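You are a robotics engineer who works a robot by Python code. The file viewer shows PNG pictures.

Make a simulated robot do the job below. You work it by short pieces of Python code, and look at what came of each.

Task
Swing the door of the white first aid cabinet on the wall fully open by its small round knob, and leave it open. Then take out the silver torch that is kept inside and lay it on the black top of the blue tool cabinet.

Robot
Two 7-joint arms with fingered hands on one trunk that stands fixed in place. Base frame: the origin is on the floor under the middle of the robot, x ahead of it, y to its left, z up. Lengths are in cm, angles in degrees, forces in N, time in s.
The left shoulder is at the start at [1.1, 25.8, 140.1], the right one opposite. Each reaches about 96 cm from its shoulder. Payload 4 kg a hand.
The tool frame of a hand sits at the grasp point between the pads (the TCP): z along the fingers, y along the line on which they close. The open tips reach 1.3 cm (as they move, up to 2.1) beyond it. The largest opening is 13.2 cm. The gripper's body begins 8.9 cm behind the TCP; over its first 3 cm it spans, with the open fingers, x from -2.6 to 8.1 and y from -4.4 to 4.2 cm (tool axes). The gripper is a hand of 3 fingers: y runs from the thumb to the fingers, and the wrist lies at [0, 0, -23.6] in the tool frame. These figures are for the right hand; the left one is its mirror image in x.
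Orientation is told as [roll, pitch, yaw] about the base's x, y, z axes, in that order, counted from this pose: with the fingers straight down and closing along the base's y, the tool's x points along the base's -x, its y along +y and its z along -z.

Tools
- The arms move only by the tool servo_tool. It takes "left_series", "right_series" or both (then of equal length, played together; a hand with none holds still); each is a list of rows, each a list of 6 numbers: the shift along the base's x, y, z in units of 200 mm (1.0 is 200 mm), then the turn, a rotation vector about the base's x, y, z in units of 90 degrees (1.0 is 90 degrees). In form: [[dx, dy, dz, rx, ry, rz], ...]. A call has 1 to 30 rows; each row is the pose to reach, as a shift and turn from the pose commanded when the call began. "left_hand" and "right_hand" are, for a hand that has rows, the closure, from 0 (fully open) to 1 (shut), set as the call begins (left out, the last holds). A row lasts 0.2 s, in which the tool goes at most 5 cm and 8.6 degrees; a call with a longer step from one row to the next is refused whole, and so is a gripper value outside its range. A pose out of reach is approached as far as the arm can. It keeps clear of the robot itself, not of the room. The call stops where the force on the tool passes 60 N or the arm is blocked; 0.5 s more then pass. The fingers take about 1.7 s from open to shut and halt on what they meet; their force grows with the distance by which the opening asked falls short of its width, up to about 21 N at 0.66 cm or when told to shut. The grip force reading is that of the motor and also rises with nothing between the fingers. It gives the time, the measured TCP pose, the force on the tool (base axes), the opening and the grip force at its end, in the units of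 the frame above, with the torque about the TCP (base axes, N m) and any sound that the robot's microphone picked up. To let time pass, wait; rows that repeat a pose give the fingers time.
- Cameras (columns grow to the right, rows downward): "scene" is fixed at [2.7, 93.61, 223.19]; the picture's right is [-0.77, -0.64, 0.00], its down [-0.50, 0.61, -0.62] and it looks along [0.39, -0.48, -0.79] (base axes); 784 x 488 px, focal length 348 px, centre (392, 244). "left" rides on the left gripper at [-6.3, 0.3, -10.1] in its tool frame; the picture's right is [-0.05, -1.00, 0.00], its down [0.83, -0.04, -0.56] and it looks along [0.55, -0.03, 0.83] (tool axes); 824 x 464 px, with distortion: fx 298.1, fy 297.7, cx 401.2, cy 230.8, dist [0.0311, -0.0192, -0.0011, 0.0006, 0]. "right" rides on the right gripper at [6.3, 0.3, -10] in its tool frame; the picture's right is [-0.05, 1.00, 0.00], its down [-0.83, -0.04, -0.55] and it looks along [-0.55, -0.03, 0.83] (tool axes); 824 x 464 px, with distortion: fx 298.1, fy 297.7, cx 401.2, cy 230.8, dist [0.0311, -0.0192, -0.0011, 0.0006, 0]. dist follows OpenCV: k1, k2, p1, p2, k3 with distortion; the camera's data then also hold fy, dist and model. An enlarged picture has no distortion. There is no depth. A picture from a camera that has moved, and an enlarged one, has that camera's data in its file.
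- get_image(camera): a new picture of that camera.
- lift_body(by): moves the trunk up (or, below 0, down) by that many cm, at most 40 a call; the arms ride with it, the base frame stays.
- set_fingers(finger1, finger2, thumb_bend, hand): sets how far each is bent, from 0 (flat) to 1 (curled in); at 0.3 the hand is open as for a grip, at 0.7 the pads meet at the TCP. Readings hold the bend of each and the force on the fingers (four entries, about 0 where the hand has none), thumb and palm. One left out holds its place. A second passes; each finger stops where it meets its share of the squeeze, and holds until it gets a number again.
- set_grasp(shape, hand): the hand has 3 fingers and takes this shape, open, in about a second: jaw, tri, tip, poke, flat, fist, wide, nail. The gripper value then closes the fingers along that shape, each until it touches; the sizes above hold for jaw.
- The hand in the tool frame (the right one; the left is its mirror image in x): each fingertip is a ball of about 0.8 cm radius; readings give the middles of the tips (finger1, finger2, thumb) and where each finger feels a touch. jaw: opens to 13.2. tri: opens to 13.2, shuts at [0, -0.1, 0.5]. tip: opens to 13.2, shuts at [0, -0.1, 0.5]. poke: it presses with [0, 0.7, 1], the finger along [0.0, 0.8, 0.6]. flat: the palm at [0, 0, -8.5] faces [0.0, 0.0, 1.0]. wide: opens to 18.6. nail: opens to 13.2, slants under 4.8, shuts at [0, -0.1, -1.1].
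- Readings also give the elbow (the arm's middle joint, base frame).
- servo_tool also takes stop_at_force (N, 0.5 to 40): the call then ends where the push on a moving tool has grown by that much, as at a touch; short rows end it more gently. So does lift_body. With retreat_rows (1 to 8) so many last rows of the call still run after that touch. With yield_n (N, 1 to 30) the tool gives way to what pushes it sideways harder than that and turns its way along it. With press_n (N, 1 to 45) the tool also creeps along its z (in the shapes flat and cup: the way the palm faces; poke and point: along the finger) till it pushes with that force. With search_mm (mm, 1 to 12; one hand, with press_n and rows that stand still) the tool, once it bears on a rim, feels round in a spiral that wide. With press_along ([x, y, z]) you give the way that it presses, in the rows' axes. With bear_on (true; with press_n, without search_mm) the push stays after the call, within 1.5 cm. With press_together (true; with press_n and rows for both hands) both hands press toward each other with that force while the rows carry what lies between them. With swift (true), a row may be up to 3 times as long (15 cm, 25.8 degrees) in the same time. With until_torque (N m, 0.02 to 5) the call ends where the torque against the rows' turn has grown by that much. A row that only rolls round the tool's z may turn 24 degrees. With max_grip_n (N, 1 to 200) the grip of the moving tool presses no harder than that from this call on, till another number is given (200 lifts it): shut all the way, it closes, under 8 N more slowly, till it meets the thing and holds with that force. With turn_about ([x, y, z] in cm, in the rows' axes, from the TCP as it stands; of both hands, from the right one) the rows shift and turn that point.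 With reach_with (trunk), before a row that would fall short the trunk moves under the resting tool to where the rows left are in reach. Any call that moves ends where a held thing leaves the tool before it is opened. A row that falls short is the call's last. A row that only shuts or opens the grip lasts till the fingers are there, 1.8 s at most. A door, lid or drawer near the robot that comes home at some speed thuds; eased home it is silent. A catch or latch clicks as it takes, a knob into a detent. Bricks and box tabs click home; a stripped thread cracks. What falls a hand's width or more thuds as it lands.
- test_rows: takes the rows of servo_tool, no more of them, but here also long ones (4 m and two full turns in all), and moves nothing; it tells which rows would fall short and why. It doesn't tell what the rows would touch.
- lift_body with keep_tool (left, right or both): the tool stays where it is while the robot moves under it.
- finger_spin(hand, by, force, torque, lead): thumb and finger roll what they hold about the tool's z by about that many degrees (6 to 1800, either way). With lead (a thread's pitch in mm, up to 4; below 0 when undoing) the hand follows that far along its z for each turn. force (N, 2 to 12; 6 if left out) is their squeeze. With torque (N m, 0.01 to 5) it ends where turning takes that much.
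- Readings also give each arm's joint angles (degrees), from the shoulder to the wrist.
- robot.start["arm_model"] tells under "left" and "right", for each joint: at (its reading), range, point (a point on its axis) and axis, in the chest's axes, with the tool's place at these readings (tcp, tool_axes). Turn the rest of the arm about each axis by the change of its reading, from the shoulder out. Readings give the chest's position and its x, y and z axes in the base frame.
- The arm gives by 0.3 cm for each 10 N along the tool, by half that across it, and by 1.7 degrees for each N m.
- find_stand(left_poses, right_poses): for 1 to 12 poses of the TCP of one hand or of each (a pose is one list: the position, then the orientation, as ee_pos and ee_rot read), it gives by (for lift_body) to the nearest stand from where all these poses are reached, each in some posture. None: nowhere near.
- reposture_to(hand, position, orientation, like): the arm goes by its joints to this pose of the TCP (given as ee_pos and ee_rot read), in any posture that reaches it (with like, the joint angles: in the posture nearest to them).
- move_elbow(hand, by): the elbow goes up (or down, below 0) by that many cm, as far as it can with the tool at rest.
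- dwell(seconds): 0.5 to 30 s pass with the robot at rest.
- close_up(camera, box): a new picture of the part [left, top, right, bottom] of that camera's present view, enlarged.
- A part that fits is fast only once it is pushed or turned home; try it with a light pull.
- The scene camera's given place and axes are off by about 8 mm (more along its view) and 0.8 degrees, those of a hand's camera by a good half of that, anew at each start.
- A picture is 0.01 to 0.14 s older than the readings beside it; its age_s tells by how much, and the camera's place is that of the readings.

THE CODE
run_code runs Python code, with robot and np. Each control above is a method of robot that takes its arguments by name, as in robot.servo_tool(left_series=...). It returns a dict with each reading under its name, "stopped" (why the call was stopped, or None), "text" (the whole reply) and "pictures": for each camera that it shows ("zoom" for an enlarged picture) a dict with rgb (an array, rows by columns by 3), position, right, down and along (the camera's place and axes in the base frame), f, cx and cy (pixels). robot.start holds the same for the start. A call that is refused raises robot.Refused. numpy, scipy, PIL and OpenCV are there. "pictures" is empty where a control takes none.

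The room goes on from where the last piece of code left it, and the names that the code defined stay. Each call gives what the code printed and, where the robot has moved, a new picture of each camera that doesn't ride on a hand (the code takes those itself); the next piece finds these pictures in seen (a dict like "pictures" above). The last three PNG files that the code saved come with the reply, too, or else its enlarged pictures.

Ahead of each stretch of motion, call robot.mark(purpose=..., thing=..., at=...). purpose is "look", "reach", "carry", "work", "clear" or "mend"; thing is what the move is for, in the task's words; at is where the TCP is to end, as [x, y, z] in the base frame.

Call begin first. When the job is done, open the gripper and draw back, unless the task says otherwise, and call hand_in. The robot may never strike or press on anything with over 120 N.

Request:
begin()

```text
The code runs in /workdir/runs/start0.
time: 0.0
left_ee_pos: [33.53, 24.76, 158.62]
left_ee_rot: [-0.1, -0.1, 0.0]
left_contact_force: [0.1, 0.2, 0.5]
left_moment: [-0.01, 0.01, 0.03]
left_grip_width: 13.2
left_grasp_force: 0.1
left_shape: jaw
left_bend: [0.3, 0.3, 0.3]
left_finger forces: [0.0, 0.0, 0.0, 0.1, 0.0, 0.0]
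left_fingertips: [[-1.21, 7.38, 0.51], [1.16, 7.46, 0.55], [-0.01, -7.42, 0.42]]
left_joint angles: [-0.7, 144.0, 32.1, 89.6, -32.1, 107.6, -63.4]
left_elbow: [4.39, 44.27, 168.44]
right_ee_pos: [41.4, -3.74, 158.73]
right_ee_rot: [0.0, 0.0, -0.1]
right_contact_force: [0.2, -0.5, -0.2]
right_moment: [0.0, 0.0, -0.04]
right_grip_width: 13.2
right_grasp_force: 0.1
right_shape: jaw
right_bend: [0.3, 0.3, 0.3]
right_finger forces: [0.1, 0.0, 0.0, 0.1, 0.1, 0.0]
right_fingertips: [[1.15, 7.39, 0.63], [-1.12, 7.43, 0.58], [0.08, -7.46, 0.38]]
right_joint angles: [137.2, 17.5, -83.5, 78.7, 133.7, -115.1, -15.8]
right_elbow: [23.54, -33.09, 164.8]
trunk travel left (down, up): [-42.5, 3.7]
chest position: [-2.62, 0.17, 140.12]
chest axes: [[1.0, 0.0, -0.0061], [0.0, 1.0, -0.0009], [0.0061, 0.0009, 1.0]]
at 0 s; pictures: scene
```

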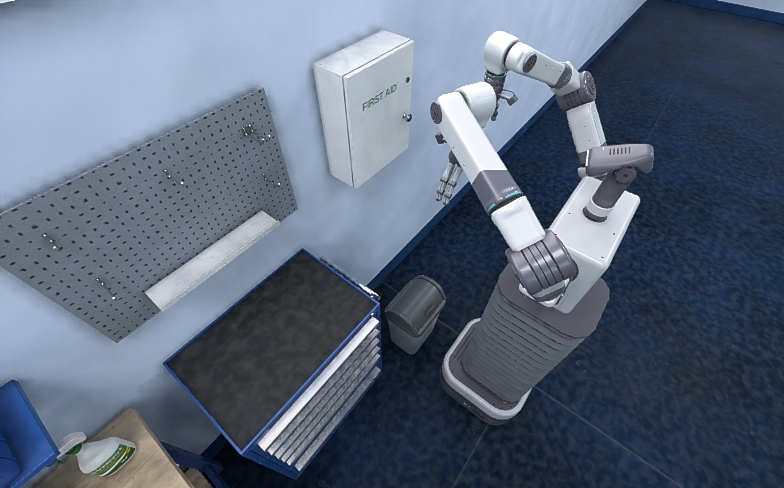

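```python
import numpy as np, cv2, json
from PIL import Image
print(robot.start.keys())
print(robot.start['arm_model'])
S=robot.start['pictures']['scene']
print({k:v for k,v in S.items() if k!='rgb'})
z=robot.close_up(camera='scene',box=[290,15,450,200])
print(z['text'])
Z1=z['pictures']['zoom']
print({k:v for k,v in Z1.items() if k!='rgb'}, Z1['rgb'].shape)
Image.fromarray(Z1['rgb']).save('z1.png')
L=robot.get_image(camera='left')['pictures']['left']
R=robot.get_image(camera='right')['pictures']['right']
Image.fromarray(L['rgb']).save('l.png');Image.fromarray(R['rgb']).save('r.png')
print({k:v for k,v in L.items() if k!='rgb'})
print({k:v for k,v in R.items() if k!='rgb'})
```

```text
dict_keys(['stopped', 'text', 'time', 'left_ee_pos', 'left_ee_rot', 'left_contact_force', 'left_moment', 'left_grip_width', 'left_grasp_force', 'left_shape', 'left_bend', 'left_finger forces', 'left_fingertips', 'left_joint angles', 'left_elbow', 'right_ee_pos', 'right_ee_rot', 'right_contact_force', 'right_moment', 'right_grip_width', 'right_grasp_force', 'right_shape', 'right_bend', 'right_finger forces', 'right_fingertips', 'right_joint angles', 'right_elbow', 'trunk travel left (down, up)', 'chest position', 'chest axes', 'pictures', 'arm_model'])
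{'left': {'at': [-0.68, 143.98, 32.12, 89.64, -32.15, 107.61, -63.39], 'range': [[-66.0, 170.0], [-23.0, 147.0], [-147.0, 147.0], [2.0, 144.0], [-164.0, 164.0], [-115.0, 115.0], [-172.0, 172.0]], 'point': [[3.74, 18.34, 0.1], [3.74, 25.69, 0.11], [3.82, 31.68, 8.36], [6.7, 44.28, 28.55], [16.83, 41.06, 34.78], [35.45, 24.43, 42.57], [35.49, 24.43, 37.07]], 'axis': [[0.0, -1.0, -0.0009], [0.9999, 0.0, -0.0101], [-0.0082, -0.5873, -0.8093], [0.5266, 0.6855, -0.5028], [-0.8501, 0.4266, -0.3087], [0.4474, 0.8943, 0.004], [-0.0075, -0.0007, 1.0]], 'slides': [False, False, False, False, False, False, False], 'tcp': [35.62, 24.45, 18.94], 'tool_axes': [[-1.0, -0.0006, -0.0075], [-0.0006, 1.0, 0.0007], [0.0075, 0.0007, -1.0]]}, 'right': {'at': [137.18, 17.49, -83.53, 78.71, 133.68, -115.14, -15.79], 'range': [[-66.0, 170.0], [-23.0, 147.0], [-147.0, 147.0], [2.0, 144.0], [-164.0, 164.0], [-115.0, 115.0], [-172.0, 172.0]], 'point': [[3.74, -18.59, 0.07], [3.74, -25.94, 0.06], [10.33, -29.01, 7.2], [26.09, -33.19, 24.79], [30.92, -24.33, 31.88], [43.37, -4.08, 42.76], [43.41, -4.07, 37.26]], 'axis': [[0.0, -1.0, -0.0009], [0.7348, 0.0006, -0.6783], [0.6469, -0.3012, 0.7005], [-0.7531, -0.1081, 0.649], [0.2441, 0.8701, 0.4282], [0.962, -0.2731, 0.0066], [0.0074, 0.0018, -1.0]], 'slides': [False, False, False, False, False, False, False], 'tcp': [43.54, -4.04, 19.13], 'tool_axes': [[-1.0, 0.001, -0.0074], [0.001, 1.0, 0.0018], [0.0074, 0.0018, -1.0]]}}
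{'position': array([  2.7 ,  93.61, 223.19]), 'right': array([-0.7717, -0.6359,  0.    ]), 'down': array([-0.5004,  0.6073, -0.6171]), 'along': array([ 0.3924, -0.4762, -0.7869]), 'f': 347.6, 'cx': 392.0, 'cy': 244.0, 'age_s': 0.086}
2.64 times; it has an f, cx and cy of its own
{'position': array([  2.7 ,  93.61, 223.19]), 'right': array([-0.7717, -0.6359,  0.    ]), 'down': array([-0.5004,  0.6073, -0.6171]), 'along': array([ 0.3924, -0.4762, -0.7869]), 'f': 916.9, 'cx': 450.0, 'cy': 604.1, 'age_s': 0.086} (488, 784, 3)
{'position': array([ 39.68,  25.16, 168.57]), 'right': array([ 5.080e-02, -9.987e-01,  8.000e-04]), 'down': array([-0.8304, -0.0418,  0.5555]), 'along': array([-0.5548, -0.0288, -0.8315]), 'f': 298.1, 'cx': 401.2, 'cy': 230.8, 'fy': 297.7, 'dist': array([ 0.0311, -0.0192, -0.0011,  0.0006,  0.    ]), 'model': 'radial', 'age_s': 0.018}
{'position': array([ 35.04,  -3.43, 168.83]), 'right': array([ 0.0533,  0.9986, -0.0013]), 'down': array([ 0.8314, -0.0437,  0.554 ]), 'along': array([ 0.5532, -0.0306, -0.8325]), 'f': 298.1, 'cx': 401.2, 'cy': 230.8, 'fy': 297.7, 'dist': array([ 0.0311, -0.0192, -0.0011,  0.0006,  0.    ]), 'model': 'radial', 'age_s': 0.029}
at 0 s; pictures: z1.png, l.png, r.png
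```

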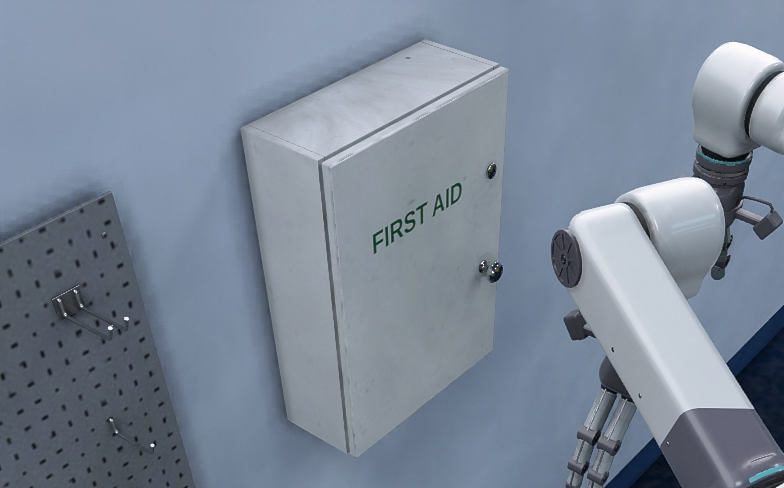

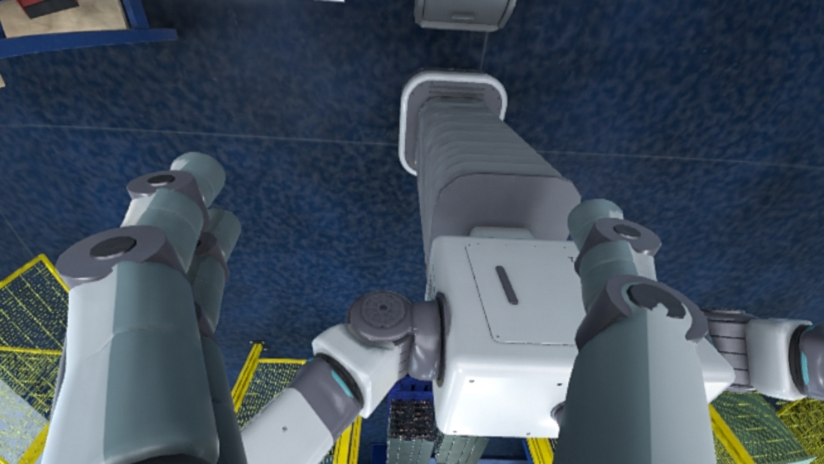

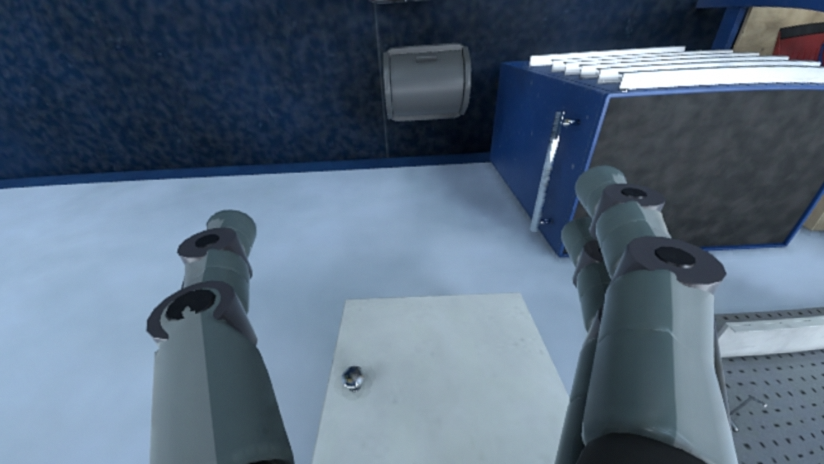

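```python
def ray(P,u,v):
    if 'dist' in P and P['dist'] is not None and np.any(P['dist']):
        K=np.array([[P['f'],0,P['cx']],[0,P.get('fy',P['f']),P['cy']],[0,0,1]])
        x,y=cv2.undistortPoints(np.array([[[u,v]]],float),K,np.array(P['dist'],float))[0,0]
    else:
        x=(u-P['cx'])/P['f'];y=(v-P['cy'])/P.get('fy',P['f'])
    d=np.array(P['right'])*x+np.array(P['down'])*y+np.array(P['along'])
    return np.array(P['position'],float),d/np.linalg.norm(d)
def tri(*obs):
    A=np.zeros((3,3));b=np.zeros(3);rs=[]
    for P,u,v in obs:
        o,d=ray(P,u,v);M=np.eye(3)-np.outer(d,d);A+=M;b+=M@o;rs.append((o,M))
    p=np.linalg.solve(A,b)
    return p.round(2),[round(float(np.linalg.norm(M@(p-o))),2) for o,M in rs]
def onplane(P,u,v,ax,val):
    o,d=ray(P,u,v);return (o+d*(val-o[ax])/d[ax]).round(2)
def proj(P,p):
    q=np.array(p,float)-P['position'];x=q@P['right']/(q@P['along']);y=q@P['down']/(q@P['along'])
    if 'dist' in P and P['dist'] is not None:
        k1,k2,p1,p2,k3=P['dist'];r2=x*x+y*y;c=1+k1*r2+k2*r2*r2
        x,y=x*c+2*p1*x*y+p2*(r2+2*x*x),y*c+p1*(r2+2*y*y)+2*p2*x*y
    return np.array([P['cx']+P['f']*x,P['cy']+P.get('fy',P['f'])*y]).round(1)
def zoom(cam,box,name):
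    z=robot.close_up(camera=cam,box=box)['pictures']['zoom'];Image.fromarray(z['rgb']).save(name);return z
Z2=zoom('scene',[375,70,455,150],'z2.png')
Z3=zoom('right',[300,280,580,464],'z3.png')
Z4=zoom('right',[320,350,400,410],'z4.png')
```

```text
at 0 s; pictures: z2.png, z3.png, z4.png
```

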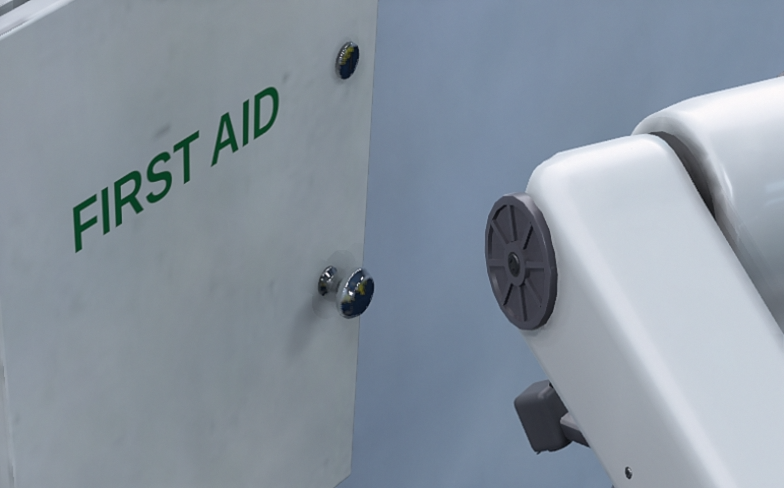

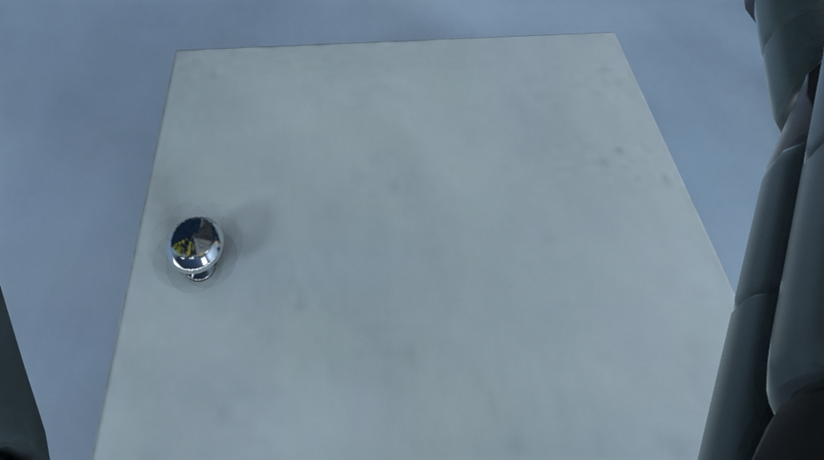

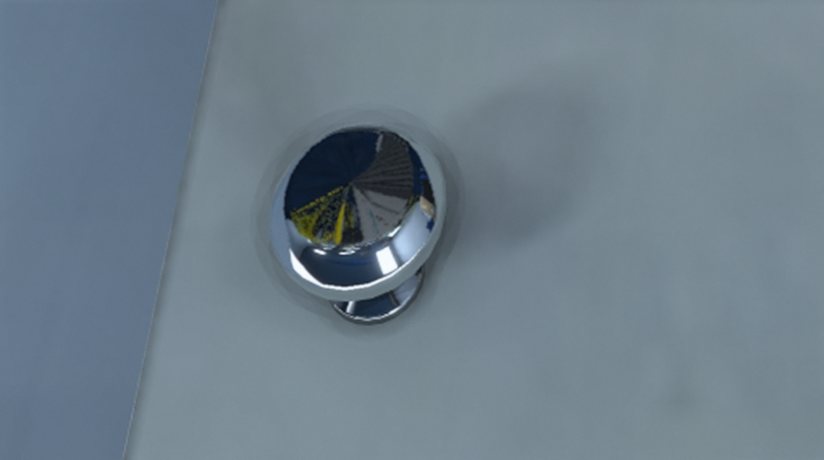

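```python
print('knob front',tri((Z2,362,292),(Z4,351,183)))
print('knob head centre',tri((Z2,355,292),(Z4,360,212)))
print('knob base',tri((Z2,327,281),(Z4,378,280)))
print('door BR',tri((Z1,493,350),(Z3,176,51)))
print('door BL',tri((Z1,357,457),(Z3,615,33)))
print('cab front right', tri((S,380,304),(R,609,95)))
print('cab back right', tri((S,303,249),(R,557,255)))
print('cab back left', tri((S,164,362),(R,786,245)))
Z5=zoom('scene',[150,230,400,480],'z5.png')
Z6=zoom('right',[480,30,824,270],'z6.png')
```

```text
knob front (array([ 81.47, -13.97, 140.52]), [0.31, 0.31])
knob head centre (array([ 81.93, -13.74, 140.69]), [0.51, 0.51])
knob base (array([ 84.31, -13.63, 140.76]), [0.6, 0.6])
door BR (array([ 85.35, -18.91, 120.56]), [0.15, 0.15])
door BL (array([ 82.91,  19.46, 122.96]), [0.06, 0.06])
cab front right (array([50.31, 43.18, 94.3 ]), [0.36, 0.36])
cab back right (array([98.25, 43.58, 92.33]), [0.24, 0.24])
cab back left (array([ 96.56, 112.61,  94.4 ]), [0.26, 0.26])
at 0 s; pictures: z5.png, z6.png
```

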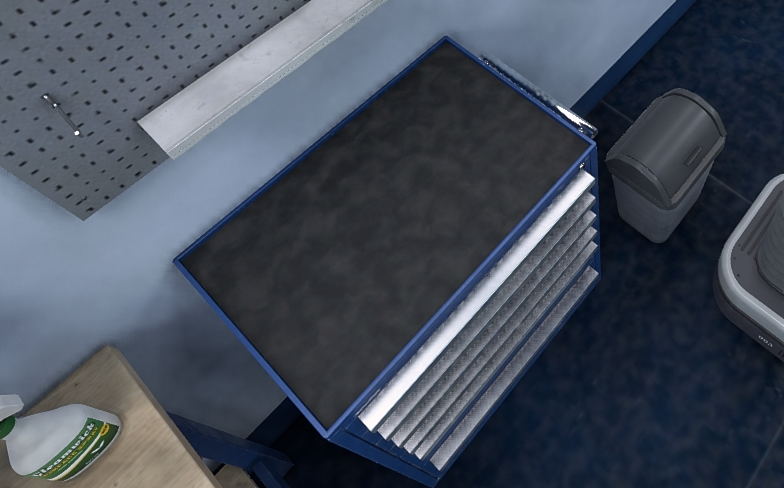

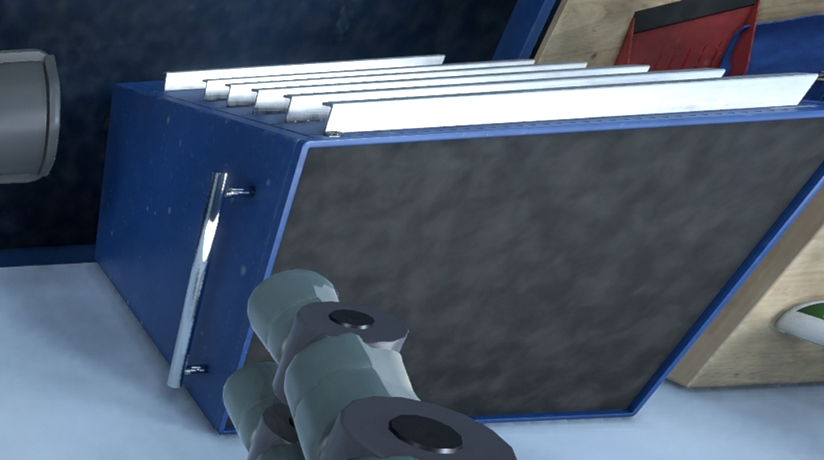

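```python
from scipy.spatial.transform import Rotation as Rot
from scipy.optimize import least_squares
print(Z4['f'],Z2['f'],Z3['f'])
R0=np.diag([-1.,1,-1])
def rpy2R(r): return Rot.from_euler('xyz',r,degrees=True).as_matrix()@R0
def R2rpy(M): return Rot.from_matrix(M@R0.T).as_euler('xyz',degrees=True)
# bundle adjust with box constraints
def adj(P,d):
    Q=dict(P);M=Rot.from_rotvec(np.radians(d[3:])).as_matrix()
    Q['position']=np.array(P['position'])+d[:3]
    for k in('right','down','along'):Q[k]=M@np.array(P[k])
    return Q
def proj0(P,p):
    q=np.array(p,float)-P['position'];x=q@P['right']/(q@P['along']);y=q@P['down']/(q@P['along'])
    if 'dist' in P and P['dist'] is not None:
        k1,k2,p1,p2,k3=P['dist'];r2=x*x+y*y;c=1+k1*r2+k2*r2*r2
        x,y=x*c+2*p1*x*y+p2*(r2+2*x*x),y*c+p1*(r2+2*y*y)+2*p2*x*y
    return np.array([P['cx']+P['f']*x,P['cy']+P.get('fy',P['f'])*y])
names=['xd','yR','yL','zB','zT','xw','kx','ky','kz','tx0','tx1','ty0','ty1','tz','yaw','yaw2']
x0=np.r_[np.zeros(12),[84,-19,19,121,170,99,81.5,-14,140.5,50,98,43,112,94,0,0]]
def model(x):
    g=dict(zip(names,x[12:]))
    def W(p,yaw=g['yaw'],c=np.array([84,0,0])): return Rot.from_euler('z',yaw,degrees=True).apply(np.array(p)-c)+c
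    def T(p): return W(p,g['yaw']+g['yaw2'],np.array([75,75,0]))
    ob=[(Z1,0,W([g['xd'],g['yR'],g['zB']]),(493,350)),(Z1,0,W([g['xd'],g['yL'],g['zB']]),(357,457)),
        (Z1,0,W([g['xd'],g['yR'],g['zT']]),(509,69)),(Z1,0,W([g['xd'],g['yL'],g['zT']]),(330,167)),
        (Z1,0,W([g['xw'],g['yL'],g['zT']]),(241,128)),(Z1,0,W([g['xw'],g['yR'],g['zT']]),(425,40)),(Z1,0,W([g['xw'],g['yL'],g['zB']]),(287,418)),
        (Z3,1,W([g['xd'],g['yR'],g['zB']]),(176,51)),(Z3,1,W([g['xd'],g['yL'],g['zB']]),(615,33)),
        (Z2,0,[g['kx'],g['ky'],g['kz']],(362,292)),(Z4,1,[g['kx'],g['ky'],g['kz']],(351,183)),
        (Z5,0,T([g['tx0'],g['ty0'],g['tz']]),(596,144)),(Z5,0,T([g['tx1'],g['ty0'],g['tz']]),(446,36)),(Z5,0,T([g['tx1'],g['ty1'],g['tz']]),(173,261)),(Z5,0,T([g['tx0'],g['ty1'],g['tz']]),(326,439)),
        (Z6,1,T([g['tx0'],g['ty0'],g['tz']]),(303,141)),(Z6,1,T([g['tx1'],g['ty0'],g['tz']]),(222,434)),(Z6,1,T([g['tx1'],g['ty1'],g['tz']]),(635,416))]
    return ob
def res(x):
    r=[]
    for P,c,p,uv in model(x):
        r+=list((proj0(adj(P,x[6*c:6*c+6]),p)-uv)/P['f']/0.0015)
    r+=list(x[:3]/0.7)+list(x[3:6]/0.6)+list(x[6:9]/0.35)+list(x[9:12]/0.35)+[x[-1]/2]
    return np.array(r)
s=least_squares(res,x0)
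print(s.x[:12].round(2));print(dict(zip(names,s.x[12:].round(2))));print(res(s.x).round(1))
print(np.sqrt(np.diag(np.linalg.inv(s.jac.T@s.jac))).round(2))
dS=s.x[:6];dR=s.x[6:12]
for p in ([100,25.8,110],[105,25.8,110],[96,25.8,140],[97,25.8,120]):
    print(p,robot.find_stand(left_poses=[p+[0,-90,0]])['text'])
```

```text
2311.0 2120.3 751.3
[-0.35  0.04 -0.28 -0.7   0.29 -0.65  0.09 -0.01  0.07 -0.02  0.65  0.08]
{'xd': np.float64(80.41), 'yR': np.float64(-17.46), 'yL': np.float64(18.49), 'zB': np.float64(124.52), 'zT': np.float64(170.28), 'xw': np.float64(95.45), 'kx': np.float64(77.5), 'ky': np.float64(-13.15), 'kz': np.float64(142.73), 'tx0': np.float64(48.43), 'tx1': np.float64(94.65), 'ty0': np.float64(42.08), 'ty1': np.float64(110.13), 'tz': np.float64(95.62), 'yaw': np.float64(0.46), 'yaw2': np.float64(0.04)}
[ 0.3 -0.7 -0.5  0.2  0.5 -0.4 -0.1 -0.3 -0.2  0.6 -0.2  0.1  0.4 -0.4
  0.3 -0.  -0.2 -0.2  0.1  0.5 -0.1  0.1  0.1  1.  -0.7  0.1 -0.  -0.5
  0.4 -0.1  1.2  0.7 -2.4  0.3  0.5 -1.  -0.5  0.1 -0.4 -1.2  0.5 -1.1
  0.3 -0.   0.2 -0.1  1.9  0.2  0. ]
[0.55 0.65 0.56 0.16 0.2  0.27 0.33 0.34 0.33 0.17 0.25 0.27 0.64 0.52
 0.43 0.58 0.41 0.75 0.77 0.48 0.52 0.55 0.82 0.45 0.8  0.78 0.37 0.25]
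[100, 25.8, 110] by: -40.0
[105, 25.8, 110] by: -40.0
[96, 25.8, 140] by: None
[97, 25.8, 120] by: -40.0
at 0 s; pictures: scene
```

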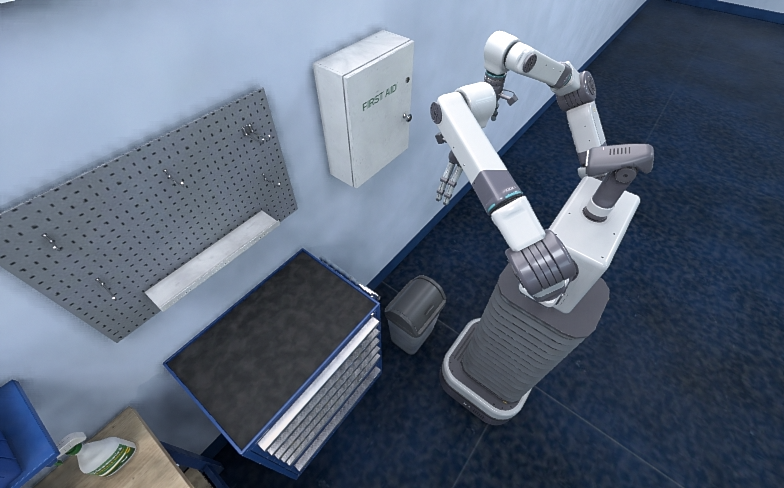

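```python
AM=robot.start['arm_model']
state=dict(robot.start)
def chest(st=None):
    st=st or state
    return np.array(st['chest position']),np.array(st['chest axes']).T
def fk(hand,q,st=None):
    m=AM[hand];c,C=chest(st)
    Rr=np.eye(3);t=np.zeros(3);pts=[]
    for i in range(7):
        a=np.array(m['axis'][i]);a/=np.linalg.norm(a);p=np.array(m['point'][i])
        pts.append(Rr@p+t)
        Ri=Rot.from_rotvec(a*np.radians(q[i]-m['at'][i])).as_matrix()
        t=Rr@(p-Ri@p)+t;Rr=Rr@Ri
    tcp=Rr@np.array(m['tcp'])+t
    return c+C@tcp, C@Rr@np.array(m['tool_axes']).T, [c+C@p for p in pts]
p,M,pts=fk('left',state['left_joint angles']);print(p,R2rpy(M),np.round(pts,1))
def toolR(yaw,pitch,roll):
    # z along yaw, pitch (down +); roll 0: y_tool horizontal (+y), x_tool down ; roll about z_tool
    B=rpy2R([0,-90,0])
    return Rot.from_euler('ZY',[yaw,pitch],degrees=True).as_matrix()@B@Rot.from_euler('z',roll,degrees=True).as_matrix()
print(toolR(0,0,90).round(2))
def rows_from(p0,M0,poses):
    return [list((np.array(p)-p0)/20)+list(Rot.from_matrix(M@M0.T).as_rotvec(degrees=True)/90) for p,M in poses]
def interp(p0,M0,p1,M1,n):
    rv=Rot.from_matrix(M1@M0.T).as_rotvec()
    return [(np.array(p0)+(np.array(p1)-p0)*i/n,Rot.from_rotvec(rv*i/n).as_matrix()@M0) for i in range(1,n+1)]
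pL=np.array(state['left_ee_pos']);ML=rpy2R(state['left_ee_rot'])
K=np.array([78.2,-13.2,142.5]);H=np.array([81,18.5,142.5])
def Rz(a): return Rot.from_euler('z',a,degrees=True).as_matrix()
for roll in (90,0,-90):
  for rel in (0,15):
    M1=toolR(rel,0,roll)
    poses=interp(pL,ML,K-M1[:,2]*14,M1,6)+[(K,M1)]
    for th in range(10,141,10):
        poses.append((H+Rz(-th)@(K-H),Rz(-th)@M1))
    r=robot.test_rows(left_series=rows_from(pL,ML,poses))
    print(roll,rel,r['text'])
```

```text
[ 33.13125211  24.62729586 158.82901318] [-0.05910176 -0.06345536  0.04543613] [[  1.1  18.5 140.2]
 [  1.1  25.9 140.2]
 [  1.3  31.9 148.4]
 [  4.3  44.5 168.6]
 [ 14.4  41.3 174.8]
 [ 33.1  24.6 182.5]
 [ 33.1  24.6 177. ]]
[[-0.  0.  1.]
 [ 1.  0.  0.]
 [-0.  1. -0.]]
90 0 left hand would fall short: row 2, 3, 4, 5, 6, 7, 8, 9, 10, 11, 17, 19, 20, 21 (row 2: joint 2, 6 at its end (1 is at the shoulder); short by 4.0 cm and 9.0 degrees; no clear posture reaches the last pose from here; with reach_with the robot looks for a place from which the rows are in reach)
left fingertips at the last pose, as now bent (base frame): [[61.4, 45.0, 150.0], [62.9, 43.2, 150.0], [62.2, 44.1, 135.1]]
90 15 left hand would fall short: row 2, 3, 4, 5, 6, 7, 8, 9, 10, 11, 12, 18, 19, 20, 21 (row 2: joint 2, 6 at its end (1 is at the shoulder); short by 6.9 cm and 14.0 degrees; no clear posture reaches the last pose from here; with reach_with the robot looks for a place from which the rows are in reach)
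left fingertips at the last pose, as now bent (base frame): [[61.3, 44.7, 150.0], [63.2, 43.3, 150.0], [62.3, 44.1, 135.1]]
0 0 left hand would fall short: row 3, 4, 5, 6, 7, 8, 9, 10, 11, 19, 20, 21 (row 3: joint 2 at its end (1 is at the shoulder); short by 1.1 cm and 2.0 degrees; no clear posture reaches the last pose from here; with reach_with the robot looks for a place from which the rows are in reach)
left fingertips at the last pose, as now bent (base frame): [[66.9, 38.4, 143.8], [66.9, 38.4, 141.4], [57.4, 49.9, 142.6]]
0 15 left hand would fall short: row 3, 4, 5, 6, 7, 8, 9, 10, 11, 19, 20, 21 (row 3: joint 2 at its end (1 is at the shoulder); short by 7.9 cm and 13.0 degrees; no clear posture reaches the last pose from here; with reach_with the robot looks for a place from which the rows are in reach)
left fingertips at the last pose, as now bent (base frame): [[68.3, 39.8, 143.8], [68.3, 39.8, 141.4], [56.1, 48.4, 142.6]]
-90 0 left hand would fall short: row 4, 5, 6, 7, 8, 9, 10, 11, 19, 20, 21 (row 4: the arm would meet the other arm; short by 0.9 cm and 2.0 degrees; no clear posture reaches the last pose from here; with reach_with the robot looks for a place from which the rows are in reach)
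left fingertips at the last pose, as now bent (base frame): [[62.9, 43.2, 135.2], [61.4, 45.0, 135.2], [62.2, 44.1, 150.1]]
-90 15 left hand would fall short: row 4, 5, 6, 7, 8, 9, 10, 11, 19, 20, 21 (row 4: joint 2 at its end (1 is at the shoulder); short by 5.5 cm and 13.0 degrees; no clear posture reaches the last pose from here; with reach_with the robot looks for a place from which the rows are in reach)
left fingertips at the last pose, as now bent (base frame): [[63.2, 43.3, 135.2], [61.2, 44.7, 135.2], [62.3, 44.1, 150.1]]
at 0 s; pictures: scene
```

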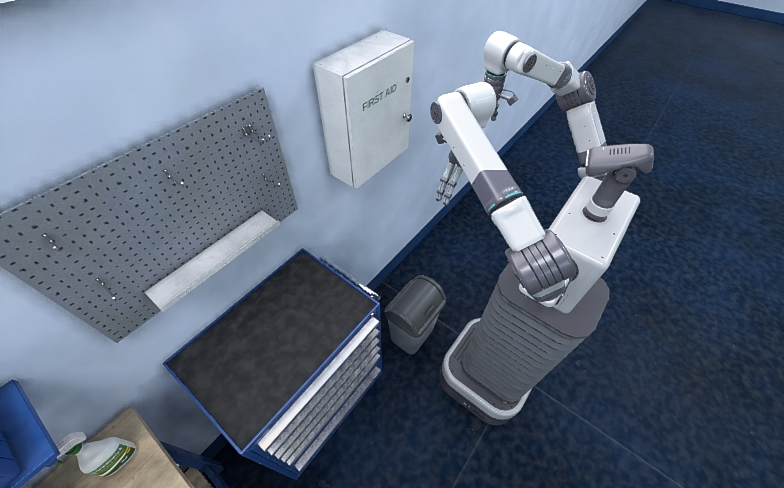

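```python
def ik(hand,p,M,q0,w=0.003,qref=None,st=None,margin=2):
    rg=np.array(AM[hand]['range']);lo=rg[:,0]+margin;hi=rg[:,1]-margin
    qref=np.array(q0 if qref is None else qref,float)
    def f(q):
        a,B,_=fk(hand,q,st)
        return np.r_[a-p,Rot.from_matrix(B@M.T).as_rotvec()*30,w*(q-qref)]
    s=least_squares(f,np.clip(q0,lo+1e-3,hi-1e-3),bounds=(lo,hi),max_nfev=60)
    return s.x,np.linalg.norm(s.fun[:3]),np.degrees(np.linalg.norm(s.fun[3:6])/30)
rng=np.random.default_rng(0)
for roll in (90,0,-90):
    M1=toolR(0,0,roll);print('roll',roll)
    sols=[]
    for q0 in ([80,0,0,40,0,0,0],[80,0,-60,40,90,0,0],[80,0,60,40,-90,0,0],[80,0,-60,40,-90,0,0],[80,0,60,40,90,0,0],state['left_joint angles']):
        q,e,er=ik('left',K-M1[:,2]*12,M1,np.array(q0,float))
        print(q.round(0),round(e,1),round(er,1),fk('left',q)[2][3].round(0))
```

```text
roll 90
[ 47. -21. -47.  77. -49. -65.  55.] 0.0 0.0 [ 25.  12. 120.]
[ 70.  -4. -74.  81. -21. -80.  77.] 0.0 0.0 [ 33.  21. 129.]
[ 47. -21. -47.  77. -49. -65.  55.] 0.0 0.0 [ 25.  12. 120.]
[ 47. -21. -47.  77. -49. -65.  55.] 0.0 0.0 [ 25.  12. 120.]
[ 47. -21. -47.  77. -49. -65.  55.] 0.0 0.0 [ 25.  12. 120.]
[ -64.  145.   81.  113. -157.   59.  -88.] 14.4 17.7 [ 28.  43. 153.]
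roll 0
[ 47. -21. -47.  77. -49. -65. 145.] 0.0 0.0 [ 25.  12. 120.]
[ 56. -11. -44.  91. 148.  74. -45.] 0.0 0.0 [ 30.  17. 123.]
[ 47. -21. -47.  77. -49. -65. 145.] 0.0 0.0 [ 25.  12. 120.]
[ 120.   -5. -110.   80. -149.   76.   14.] 0.0 0.0 [ 31.  20. 156.]
[ 45. -21. -34.  93. 138.  65. -57.] 0.0 0.0 [ 25.  12. 120.]
[ -64.  145.   81.  113. -157.   59.    2.] 14.4 17.7 [ 28.  43. 153.]
roll -90
[ 74.  -2. -79.  82. -17. -81. -99.] 0.0 0.0 [ 34.  22. 131.]
[ 45. -21. -34.  93. 138.  65.  33.] 0.0 0.0 [ 25.  12. 120.]
[  47.  -21.  -47.   77.  -49.  -65. -125.] 0.0 0.0 [ 25.  12. 120.]
[  63.   -7.  -67.   80.  -29.  -77. -109.] 0.0 0.0 [ 31.  19. 126.]
[ 45. -21. -34.  93. 138.  65.  33.] 0.0 0.0 [ 25.  12. 120.]
[-64. 145.  63. 118.   7. -60. -69.] 14.2 17.5 [ 28.  43. 152.]
at 0 s; pictures: none, as the robot has not moved
```

```python
qL=np.array(state['left_joint angles'])
def segdist(p,a,b):
    t=np.clip((p-a)@(b-a)/((b-a)@(b-a)),0,1);return np.linalg.norm(p-a-t*(b-a))
def simpath(hand,q0,q1,show=False):
    a=fk(hand,q0)[0];b=fk(hand,q1)[0];dev=0;zmin=1e3;xmax=-1e3
    for t in np.linspace(0,1,11):
        p,M,pts=fk(hand,q0+(q1-q0)*t);dev=max(dev,segdist(p,a,b));zmin=min(zmin,p[2]);xmax=max(xmax,p[0])
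        if show:print(round(t,1),p.round(0),'z',M[:,2].round(2),'elb',pts[3].round(0),'wr',pts[5].round(0))
    return round(dev,1),round(zmin,1),round(xmax,1)
PRE=np.array([62,-11,142.5])
cands={}
for roll in (90,0,-90):
    M1=toolR(-5,0,roll)
    for q0 in ([90,0,-90,80,0,-80,roll],[120,0,-110,80,-150,76,roll+14],[60,-10,-50,80,140,70,-45-roll],[130,0,-110,80,30,-70,roll],[150,20,-110,80,-120,70,roll]):
        q,e,er=ik('left',PRE,M1,np.array(q0,float))
        if e<0.2:
            # arc
            qq=q.copy();ok=-1
            for th in range(0,141,10):
                Mg=toolR(0,0,roll)
                qq,e,er=ik('left',H+Rz(-th)@(K-H),Rz(-th)@Mg,qq)
                if e>0.3 or er>1:break
                ok=th
            print(roll,q.round(0),simpath('left',qL,q),'arc to',ok,qq.round(0))
```

```text
90 [ 86.  10. -92.  99.  -5. -85.  92.] (np.float64(38.6), np.float64(142.5), np.float64(75.3)) arc to 110 [  93.   55. -103.   54.    5.  113.   82.]
90 [  52.   -4.  -45.  104.  155.   76. -138.] (np.float64(40.8), np.float64(138.6), np.float64(70.2)) arc to 10 [  37.  -20.  -21.   98.  162.   50. -170.]
90 [ 113.    7. -116.  103.   15.  -81.  117.] (np.float64(34.3), np.float64(142.5), np.float64(73.4)) arc to 110 [  93.   55. -103.   54.    5.  113.   82.]
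0 [ 43. -13. -51.  93. -42. -68. 140.] (np.float64(41.7), np.float64(134.0), np.float64(74.4)) arc to 110 [  74.   52.  -44.   57.  162. -113.   24.]
0 [ 123.    3. -109.   95. -151.   77.   17.] (np.float64(37.9), np.float64(128.7), np.float64(64.2)) arc to 20 [  76.   28.  -61.  107. -162.   48.  -34.]
0 [ 52.  -4. -45. 104. 155.  76. -48.] (np.float64(40.8), np.float64(138.6), np.float64(70.2)) arc to 10 [ 37. -21. -21.  98. 162.  49. -82.]
0 [ 148.  -16. -145.  107.   38.  -61. -118.] (np.float64(24.3), np.float64(139.5), np.float64(62.6)) arc to 110 [ 113.   52. -119.   52. -162. -113.    1.]
0 [ 131.   -2. -116.   94. -145.   73.   24.] (np.float64(35.5), np.float64(130.3), np.float64(62.8)) arc to 20 [  76.   29.  -62.  107. -162.   48.  -33.]
-90 [ 86.  10. -92.  99.  -5. -85. -88.] (np.float64(38.6), np.float64(142.5), np.float64(75.3)) arc to 110 [  93.   55. -103.   54.    5.  113.  -98.]
-90 [ 110.    8.  -96.   97. -162.   82.   95.] (np.float64(41.2), np.float64(126.4), np.float64(65.8)) arc to 20 [  75.   28.  -61.  107. -162.   48.   56.]
-90 [ 52.  -4. -45. 105. 155.  76.  42.] (np.float64(40.8), np.float64(138.6), np.float64(70.2)) arc to 10 [ 37. -21. -21.  98. 162.  49.   8.]
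-90 [ 113.    7. -116.  103.   15.  -81.  -63.] (np.float64(34.3), np.float64(142.5), np.float64(73.4)) arc to 110 [  93.   55. -103.   54.    5.  113.  -98.]
-90 [ 110.    8.  -96.   97. -162.   82.   95.] (np.float64(41.2), np.float64(126.4), np.float64(65.8)) arc to 20 [  75.   28.  -61.  107. -162.   48.   56.]
at 0 s; pictures: none, as the robot has not moved
```

```python
print(simpath('left',qL,np.array([113,7,-116,103,15,-81,-63.]),True))
M1=toolR(-5,0,-90)
r=robot.test_rows(left_series=rows_from(pL,ML,interp(pL,ML,PRE,M1,10)));print(r['text'])
# family of postures for several pre-grasp poses
def family(hand,p,M,n=40):
    out=[];rg=np.array(AM[hand]['range'])
    for i in range(n):
        q0=rng.uniform(rg[:,0],rg[:,1])
        q,e,er=ik(hand,p,M,q0,w=0.001,margin=4)
        if e<0.1 and er<0.3: out.append(q)
    return out
import time;t0=time.time()
for p,M in [(PRE,M1),(np.array([55,0,145.]),toolR(-25,0,-90)),(np.array([50,10,148.]),toolR(-35,10,-90)),(np.array([45,15,150.]),toolR(-40,20,-90))]:
    fam=family('left',p,M,30)
    sc=sorted([(simpath('left',qL,q),list(q.round(0))) for q in fam])
    print(p)
    for s_ in sc[:6]:print('   ',np.array(s_[0]),np.array(s_[1]))
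print(time.time()-t0)
```

```text
0.0 [ 33.  25. 159.] z [ 0. -0. -1.] elb [  4.  44. 169.] wr [ 33.  25. 182.]
0.1 [ 38.  31. 161.] z [ 0.31 -0.39 -0.87] elb [ -0.  51. 163.] wr [ 31.  40. 181.]
0.2 [ 44.  37. 163.] z [ 0.56 -0.63 -0.53] elb [ -2.  56. 156.] wr [ 30.  52. 175.]
0.3 [ 50.  42. 163.] z [ 0.72 -0.68 -0.16] elb [ -0.  59. 148.] wr [ 33.  58. 167.]
0.4 [ 57.  44. 161.] z [ 0.79 -0.6   0.13] elb [  4.  60. 141.] wr [ 38.  58. 158.]
0.5 [ 65.  40. 158.] z [ 0.84 -0.49  0.25] elb [ 11.  58. 136.] wr [ 45.  51. 152.]
0.6 [ 71.  29. 155.] z [ 0.87 -0.43  0.23] elb [ 19.  55. 135.] wr [ 50.  40. 150.]
0.7 [ 73.  15. 152.] z [ 0.9  -0.41  0.12] elb [ 26.  49. 136.] wr [ 52.  25. 149.]
0.8 [ 71.   1. 149.] z [ 0.92 -0.39 -0.01] elb [ 31.  42. 140.] wr [ 49.  10. 149.]
0.9 [ 66.  -8. 145.] z [ 0.95 -0.28 -0.09] elb [ 33.  35. 146.] wr [ 44.  -2. 147.]
1.0 [ 61. -12. 142.] z [ 0.99 -0.11 -0.01] elb [ 33.  27. 152.] wr [ 38.  -9. 142.]
(np.float64(34.2), np.float64(142.3), np.float64(73.2))
left hand would fall short: row 8, 9, 10 (row 8: joint 2 at its end (1 is at the shoulder); short by 2.7 cm and 7.0 degrees; another posture of the arm reaches the last pose; with reach_with the robot looks for a place from which the rows are in reach)
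left fingertips at the last pose, as now bent (base frame): [[62.3, -10.0, 135.2], [62.1, -12.4, 135.2], [62.2, -11.2, 150.1]]
[ 62.  -11.  142.5]
    [ 36.4 129.8  63.3] [ 128.   -0. -114.   94. -147.   74.  112.]
    [ 40.1 127.2  65.3] [ 115.    6. -100.   96. -158.   80.   99.]
    [ 40.6 126.8  65.5] [ 112.    7.  -98.   96. -160.   81.   97.]
    [ 40.6 126.8  65.5] [ 112.    7.  -98.   96. -160.   81.   97.]
    [ 41.6 135.3  74.7] [  47.  -10.  -55.   93.  -38.  -71. -126.]
    [ 41.8 132.1  73.8] [  38.  -19.  -46.   92.  -47.  -64. -135.]
[ 55.   0. 145.]
    [  5.7 145.   55. ] [-48. 143.  48. 129.  -4. -56. -53.]
    [  5.7 145.   55. ] [-48. 143.  48. 129.  -4. -56. -53.]
    [ 15.8 141.9  57.9] [ -61.  139.   81.  126. -159.   57.   95.]
    [ 20.1 145.   57.5] [ 138.   34. -138.  129.   -5.  -55.  -47.]
    [ 20.8 145.   58.3] [ 132.   37. -132.  129.   -4.  -56.  -53.]
    [ 22.2 145.   59.8] [ 110.   43. -112.  130.   -3.  -59.  -72.]
[ 50.  10. 148.]
    [  4.3 148.   50. ] [-14. 124.  21. 138.  -3. -21. -56.]
    [  5.4 147.1  51.7] [ -2. 143.  10. 130. -46. -17.   4.]
    [  6.9 148.   50. ] [-20. 119.  28. 139.   8. -24. -70.]
    [ 10.3 146.   52.8] [ -36.  114.   62.  128. -117.   28.   58.]
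    [ 11.  146.6  53.1] [ -29.  116.   56.  128. -118.   26.   62.]
    [ 12.3 148.   53.8] [ -20.  121.   46.  129. -122.   22.   70.]
[ 45.  15. 150.]
    [  2.7 149.5  45. ] [ 15. 125.   1. 133. -26.  11. -28.]
    [  5.6 147.8  45.9] [-21. 103.  51. 127. -76.  36.  14.]
    [  6.4 148.3  46.1] [-10. 105.  38. 127. -72.  32.  12.]
    [ 18.3 146.5  46.1] [ 62.  67. -23. 126. -94.  62.  17.]
    [ 21.2 148.1  46.3] [109.  79. -76. 126. -83.  45.  16.]
    [ 21.5 141.6  45.7] [  49.   25.    5.  128. -117.   99.    6.]
13.566951990127563
at 0 s; pictures: scene
```

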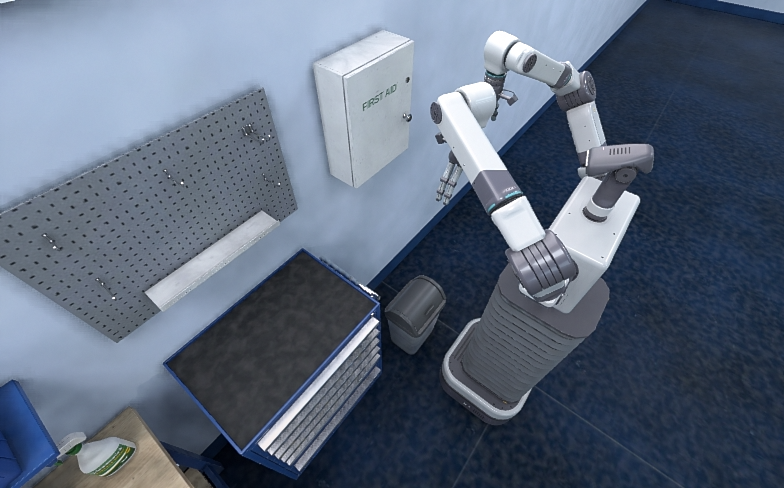

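```python
for qm in ([85,60,-85,128,-10,-40,-80],[80,55,-80,130,-10,-35,-80],[75,55,-80,128,-15,-30,-75],[90,50,-90,128,-10,-40,-80],[90,45,-90,125,-10,-45,-80]):
    qm=np.array(qm,float);p,M,pts=fk('left',qm)
    print(qm,p.round(1),M[:,2].round(2),M[:,1].round(2),simpath('left',qL,qm))
qm=np.array([85,55,-88,130,-5,-35,-82.])
print(simpath('left',qL,qm,True))
```

```text
[ 85.  60. -85. 128. -10. -40. -80.] [ 57.5   9.2 149.1] [ 0.88 -0.47  0.12] [ 0.06 -0.13 -0.99] (np.float64(18.6), np.float64(149.1), np.float64(59.0))
[ 80.  55. -80. 130. -10. -35. -80.] [ 53.2   2.5 149.5] [ 0.77 -0.63  0.14] [ 0.02 -0.19 -0.98] (np.float64(18.3), np.float64(149.5), np.float64(56.6))
[ 75.  55. -80. 128. -15. -30. -75.] [ 53.6   1.9 145.6] [ 0.74 -0.67  0.11] [-0.05 -0.21 -0.98] (np.float64(19.1), np.float64(145.6), np.float64(57.1))
[ 90.  50. -90. 128. -10. -40. -80.] [ 53.5  -0.8 149. ] [ 0.78 -0.62  0.11] [ 0.06 -0.1  -0.99] (np.float64(20.2), np.float64(149.0), np.float64(57.9))
[ 90.  45. -90. 125. -10. -45. -80.] [ 55.   -2.3 149.3] [ 0.81 -0.58  0.12] [ 0.07 -0.11 -0.99] (np.float64(22.0), np.float64(149.3), np.float64(60.0))
0.0 [ 33.  25. 159.] z [ 0. -0. -1.] elb [  4.  44. 169.] wr [ 33.  25. 182.]
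0.1 [ 36.  28. 158.] z [ 0.19 -0.26 -0.95] elb [  1.  49. 165.] wr [ 32.  35. 181.]
0.2 [ 40.  32. 157.] z [ 0.37 -0.47 -0.8 ] elb [ -2.  53. 161.] wr [ 31.  43. 176.]
0.3 [ 43.  34. 157.] z [ 0.52 -0.62 -0.59] elb [ -2.  56. 155.] wr [ 31.  48. 171.]
0.4 [ 47.  34. 156.] z [ 0.62 -0.7  -0.35] elb [ -2.  58. 150.] wr [ 32.  51. 164.]
0.5 [ 51.  33. 155.] z [ 0.68 -0.72 -0.14] elb [  0.  60. 145.] wr [ 34.  50. 158.]
0.6 [ 54.  30. 154.] z [ 0.71 -0.7   0.02] elb [  4.  60. 141.] wr [ 37.  46. 153.]
0.7 [ 56.  24. 153.] z [ 0.73 -0.67  0.12] elb [  8.  59. 138.] wr [ 39.  40. 150.]
0.8 [ 57.  17. 151.] z [ 0.75 -0.65  0.14] elb [ 13.  57. 137.] wr [ 40.  32. 148.]
0.9 [ 56.   9. 148.] z [ 0.76 -0.64  0.1 ] elb [ 18.  55. 137.] wr [ 39.  24. 146.]
1.0 [ 54.   2. 145.] z [ 0.77 -0.64  0.01] elb [ 23.  52. 138.] wr [ 36.  17. 145.]
(np.float64(18.8), np.float64(145.0), np.float64(57.3))
at 0 s; pictures: none, as the robot has not moved
```

```python
def upd(r):
    for k,v in r.items():
        if k not in('pictures','text'): state[k]=v
    return r
def show(r,hand='left'):
    print('stopped:',r['stopped'])
    for k in('ee_pos','ee_rot','contact_force','moment','grip_width','grasp_force','finger forces','joint angles','elbow'):
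        print(' ',k,r.get(hand+'_'+k))
def pose(hand): return np.array(state[hand+'_ee_pos'],float),rpy2R(state[hand+'_ee_rot'])
def pic(cam,name):
    P=robot.get_image(camera=cam)['pictures'][cam];Image.fromarray(P['rgb']).save(name);return P
qm=np.array([85,57,-88,129,-5,-36,-82.])
p,M,_=fk('left',qm);print(p,R2rpy(M),simpath('left',qL,qm))
robot.mark(purpose='reach',thing='knob of the first aid cabinet door',at=[78.2,-13.2,142.5])
r=upd(robot.reposture_to(hand='left',position=list(p.round(2)),orientation=list(R2rpy(M).round(2)),like=list(qm)))
print(r['text'])
L1=pic('left','l1.png')
```

```text
[ 55.70009495   4.25790861 144.89498435] [-90.69399498   6.93408682  53.9513755 ] (np.float64(18.9), np.float64(144.9), np.float64(58.2))
time: 5.3
left_ee_pos: [55.67, 4.25, 144.91]
left_ee_rot: [-91.0, 7.2, 54.1]
left_contact_force: [0.1, 0.6, 0.2]
left_moment: [0.01, 0.01, 0.0]
left_grip_width: 13.2
left_grasp_force: 0.1
left_shape: jaw
left_bend: [0.3, 0.3, 0.3]
left_finger forces: [0.0, 0.0, 0.0, 0.0, 0.0, 0.0]
left_fingertips: [[-1.21, 7.38, 0.51], [1.16, 7.46, 0.55], [-0.01, -7.42, 0.42]]
left_joint angles: [105.3, 57.4, -108.4, 128.3, -12.6, -35.0, -64.9]
left_elbow: [21.4, 52.81, 144.36]
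right_ee_pos: [41.42, -3.74, 158.71]
right_ee_rot: [0.0, 0.1, -0.1]
right_contact_force: [0.2, -0.4, -0.1]
right_moment: [-0.01, 0.02, -0.02]
right_grip_width: 13.2
right_grasp_force: 0.2
right_shape: jaw
right_bend: [0.3, 0.3, 0.3]
right_finger forces: [0.0, 0.1, 0.1, 0.0, 0.0, 0.0]
right_fingertips: [[1.15, 7.39, 0.63], [-1.12, 7.43, 0.58], [0.08, -7.46, 0.38]]
right_joint angles: [137.2, 17.4, -83.3, 78.6, 133.7, -115.3, -15.7]
right_elbow: [23.51, -33.13, 164.78]
trunk travel left (down, up): [-42.5, 3.7]
chest position: [-2.51, 0.08, 139.88]
chest axes: [[1.0, 0.0, -0.007], [0.0, 1.0, -0.0008], [0.007, 0.0008, 1.0]]
at 5 s; pictures: scene, l1.png
```

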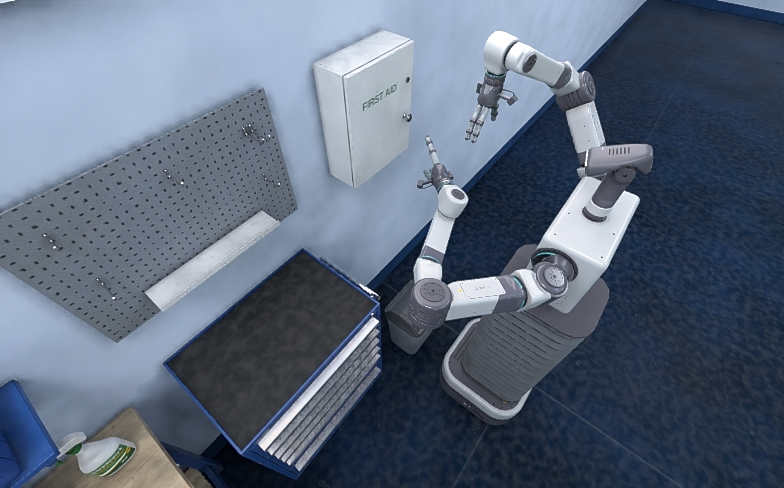

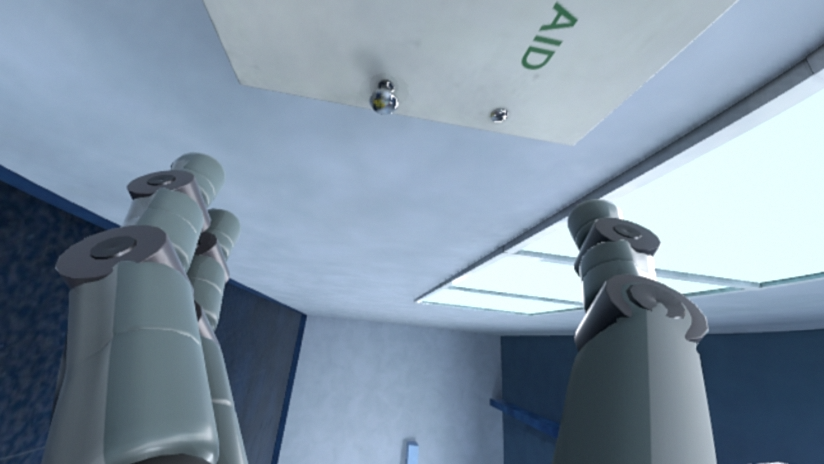

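```python
Z7=zoom('left',[345,65,425,125],'z7.png')
Z8=zoom('left',[215,0,615,200],'z8.png')
Z9=zoom('scene',[405,115,505,205],'z9.png')
for k,v in Z7.items():
    if k!='rgb':print(k,v)
```

```text
position [ 51.21  15.18 143.71]
right [0.0903 0.1512 0.9844]
down [-0.9306 -0.3392  0.1375]
along [ 0.3547 -0.9285  0.11  ]
f 2320.8
cx 537.6
cy 1280.2
age_s 0.03
at 5 s; pictures: z7.png, z8.png, z9.png
```

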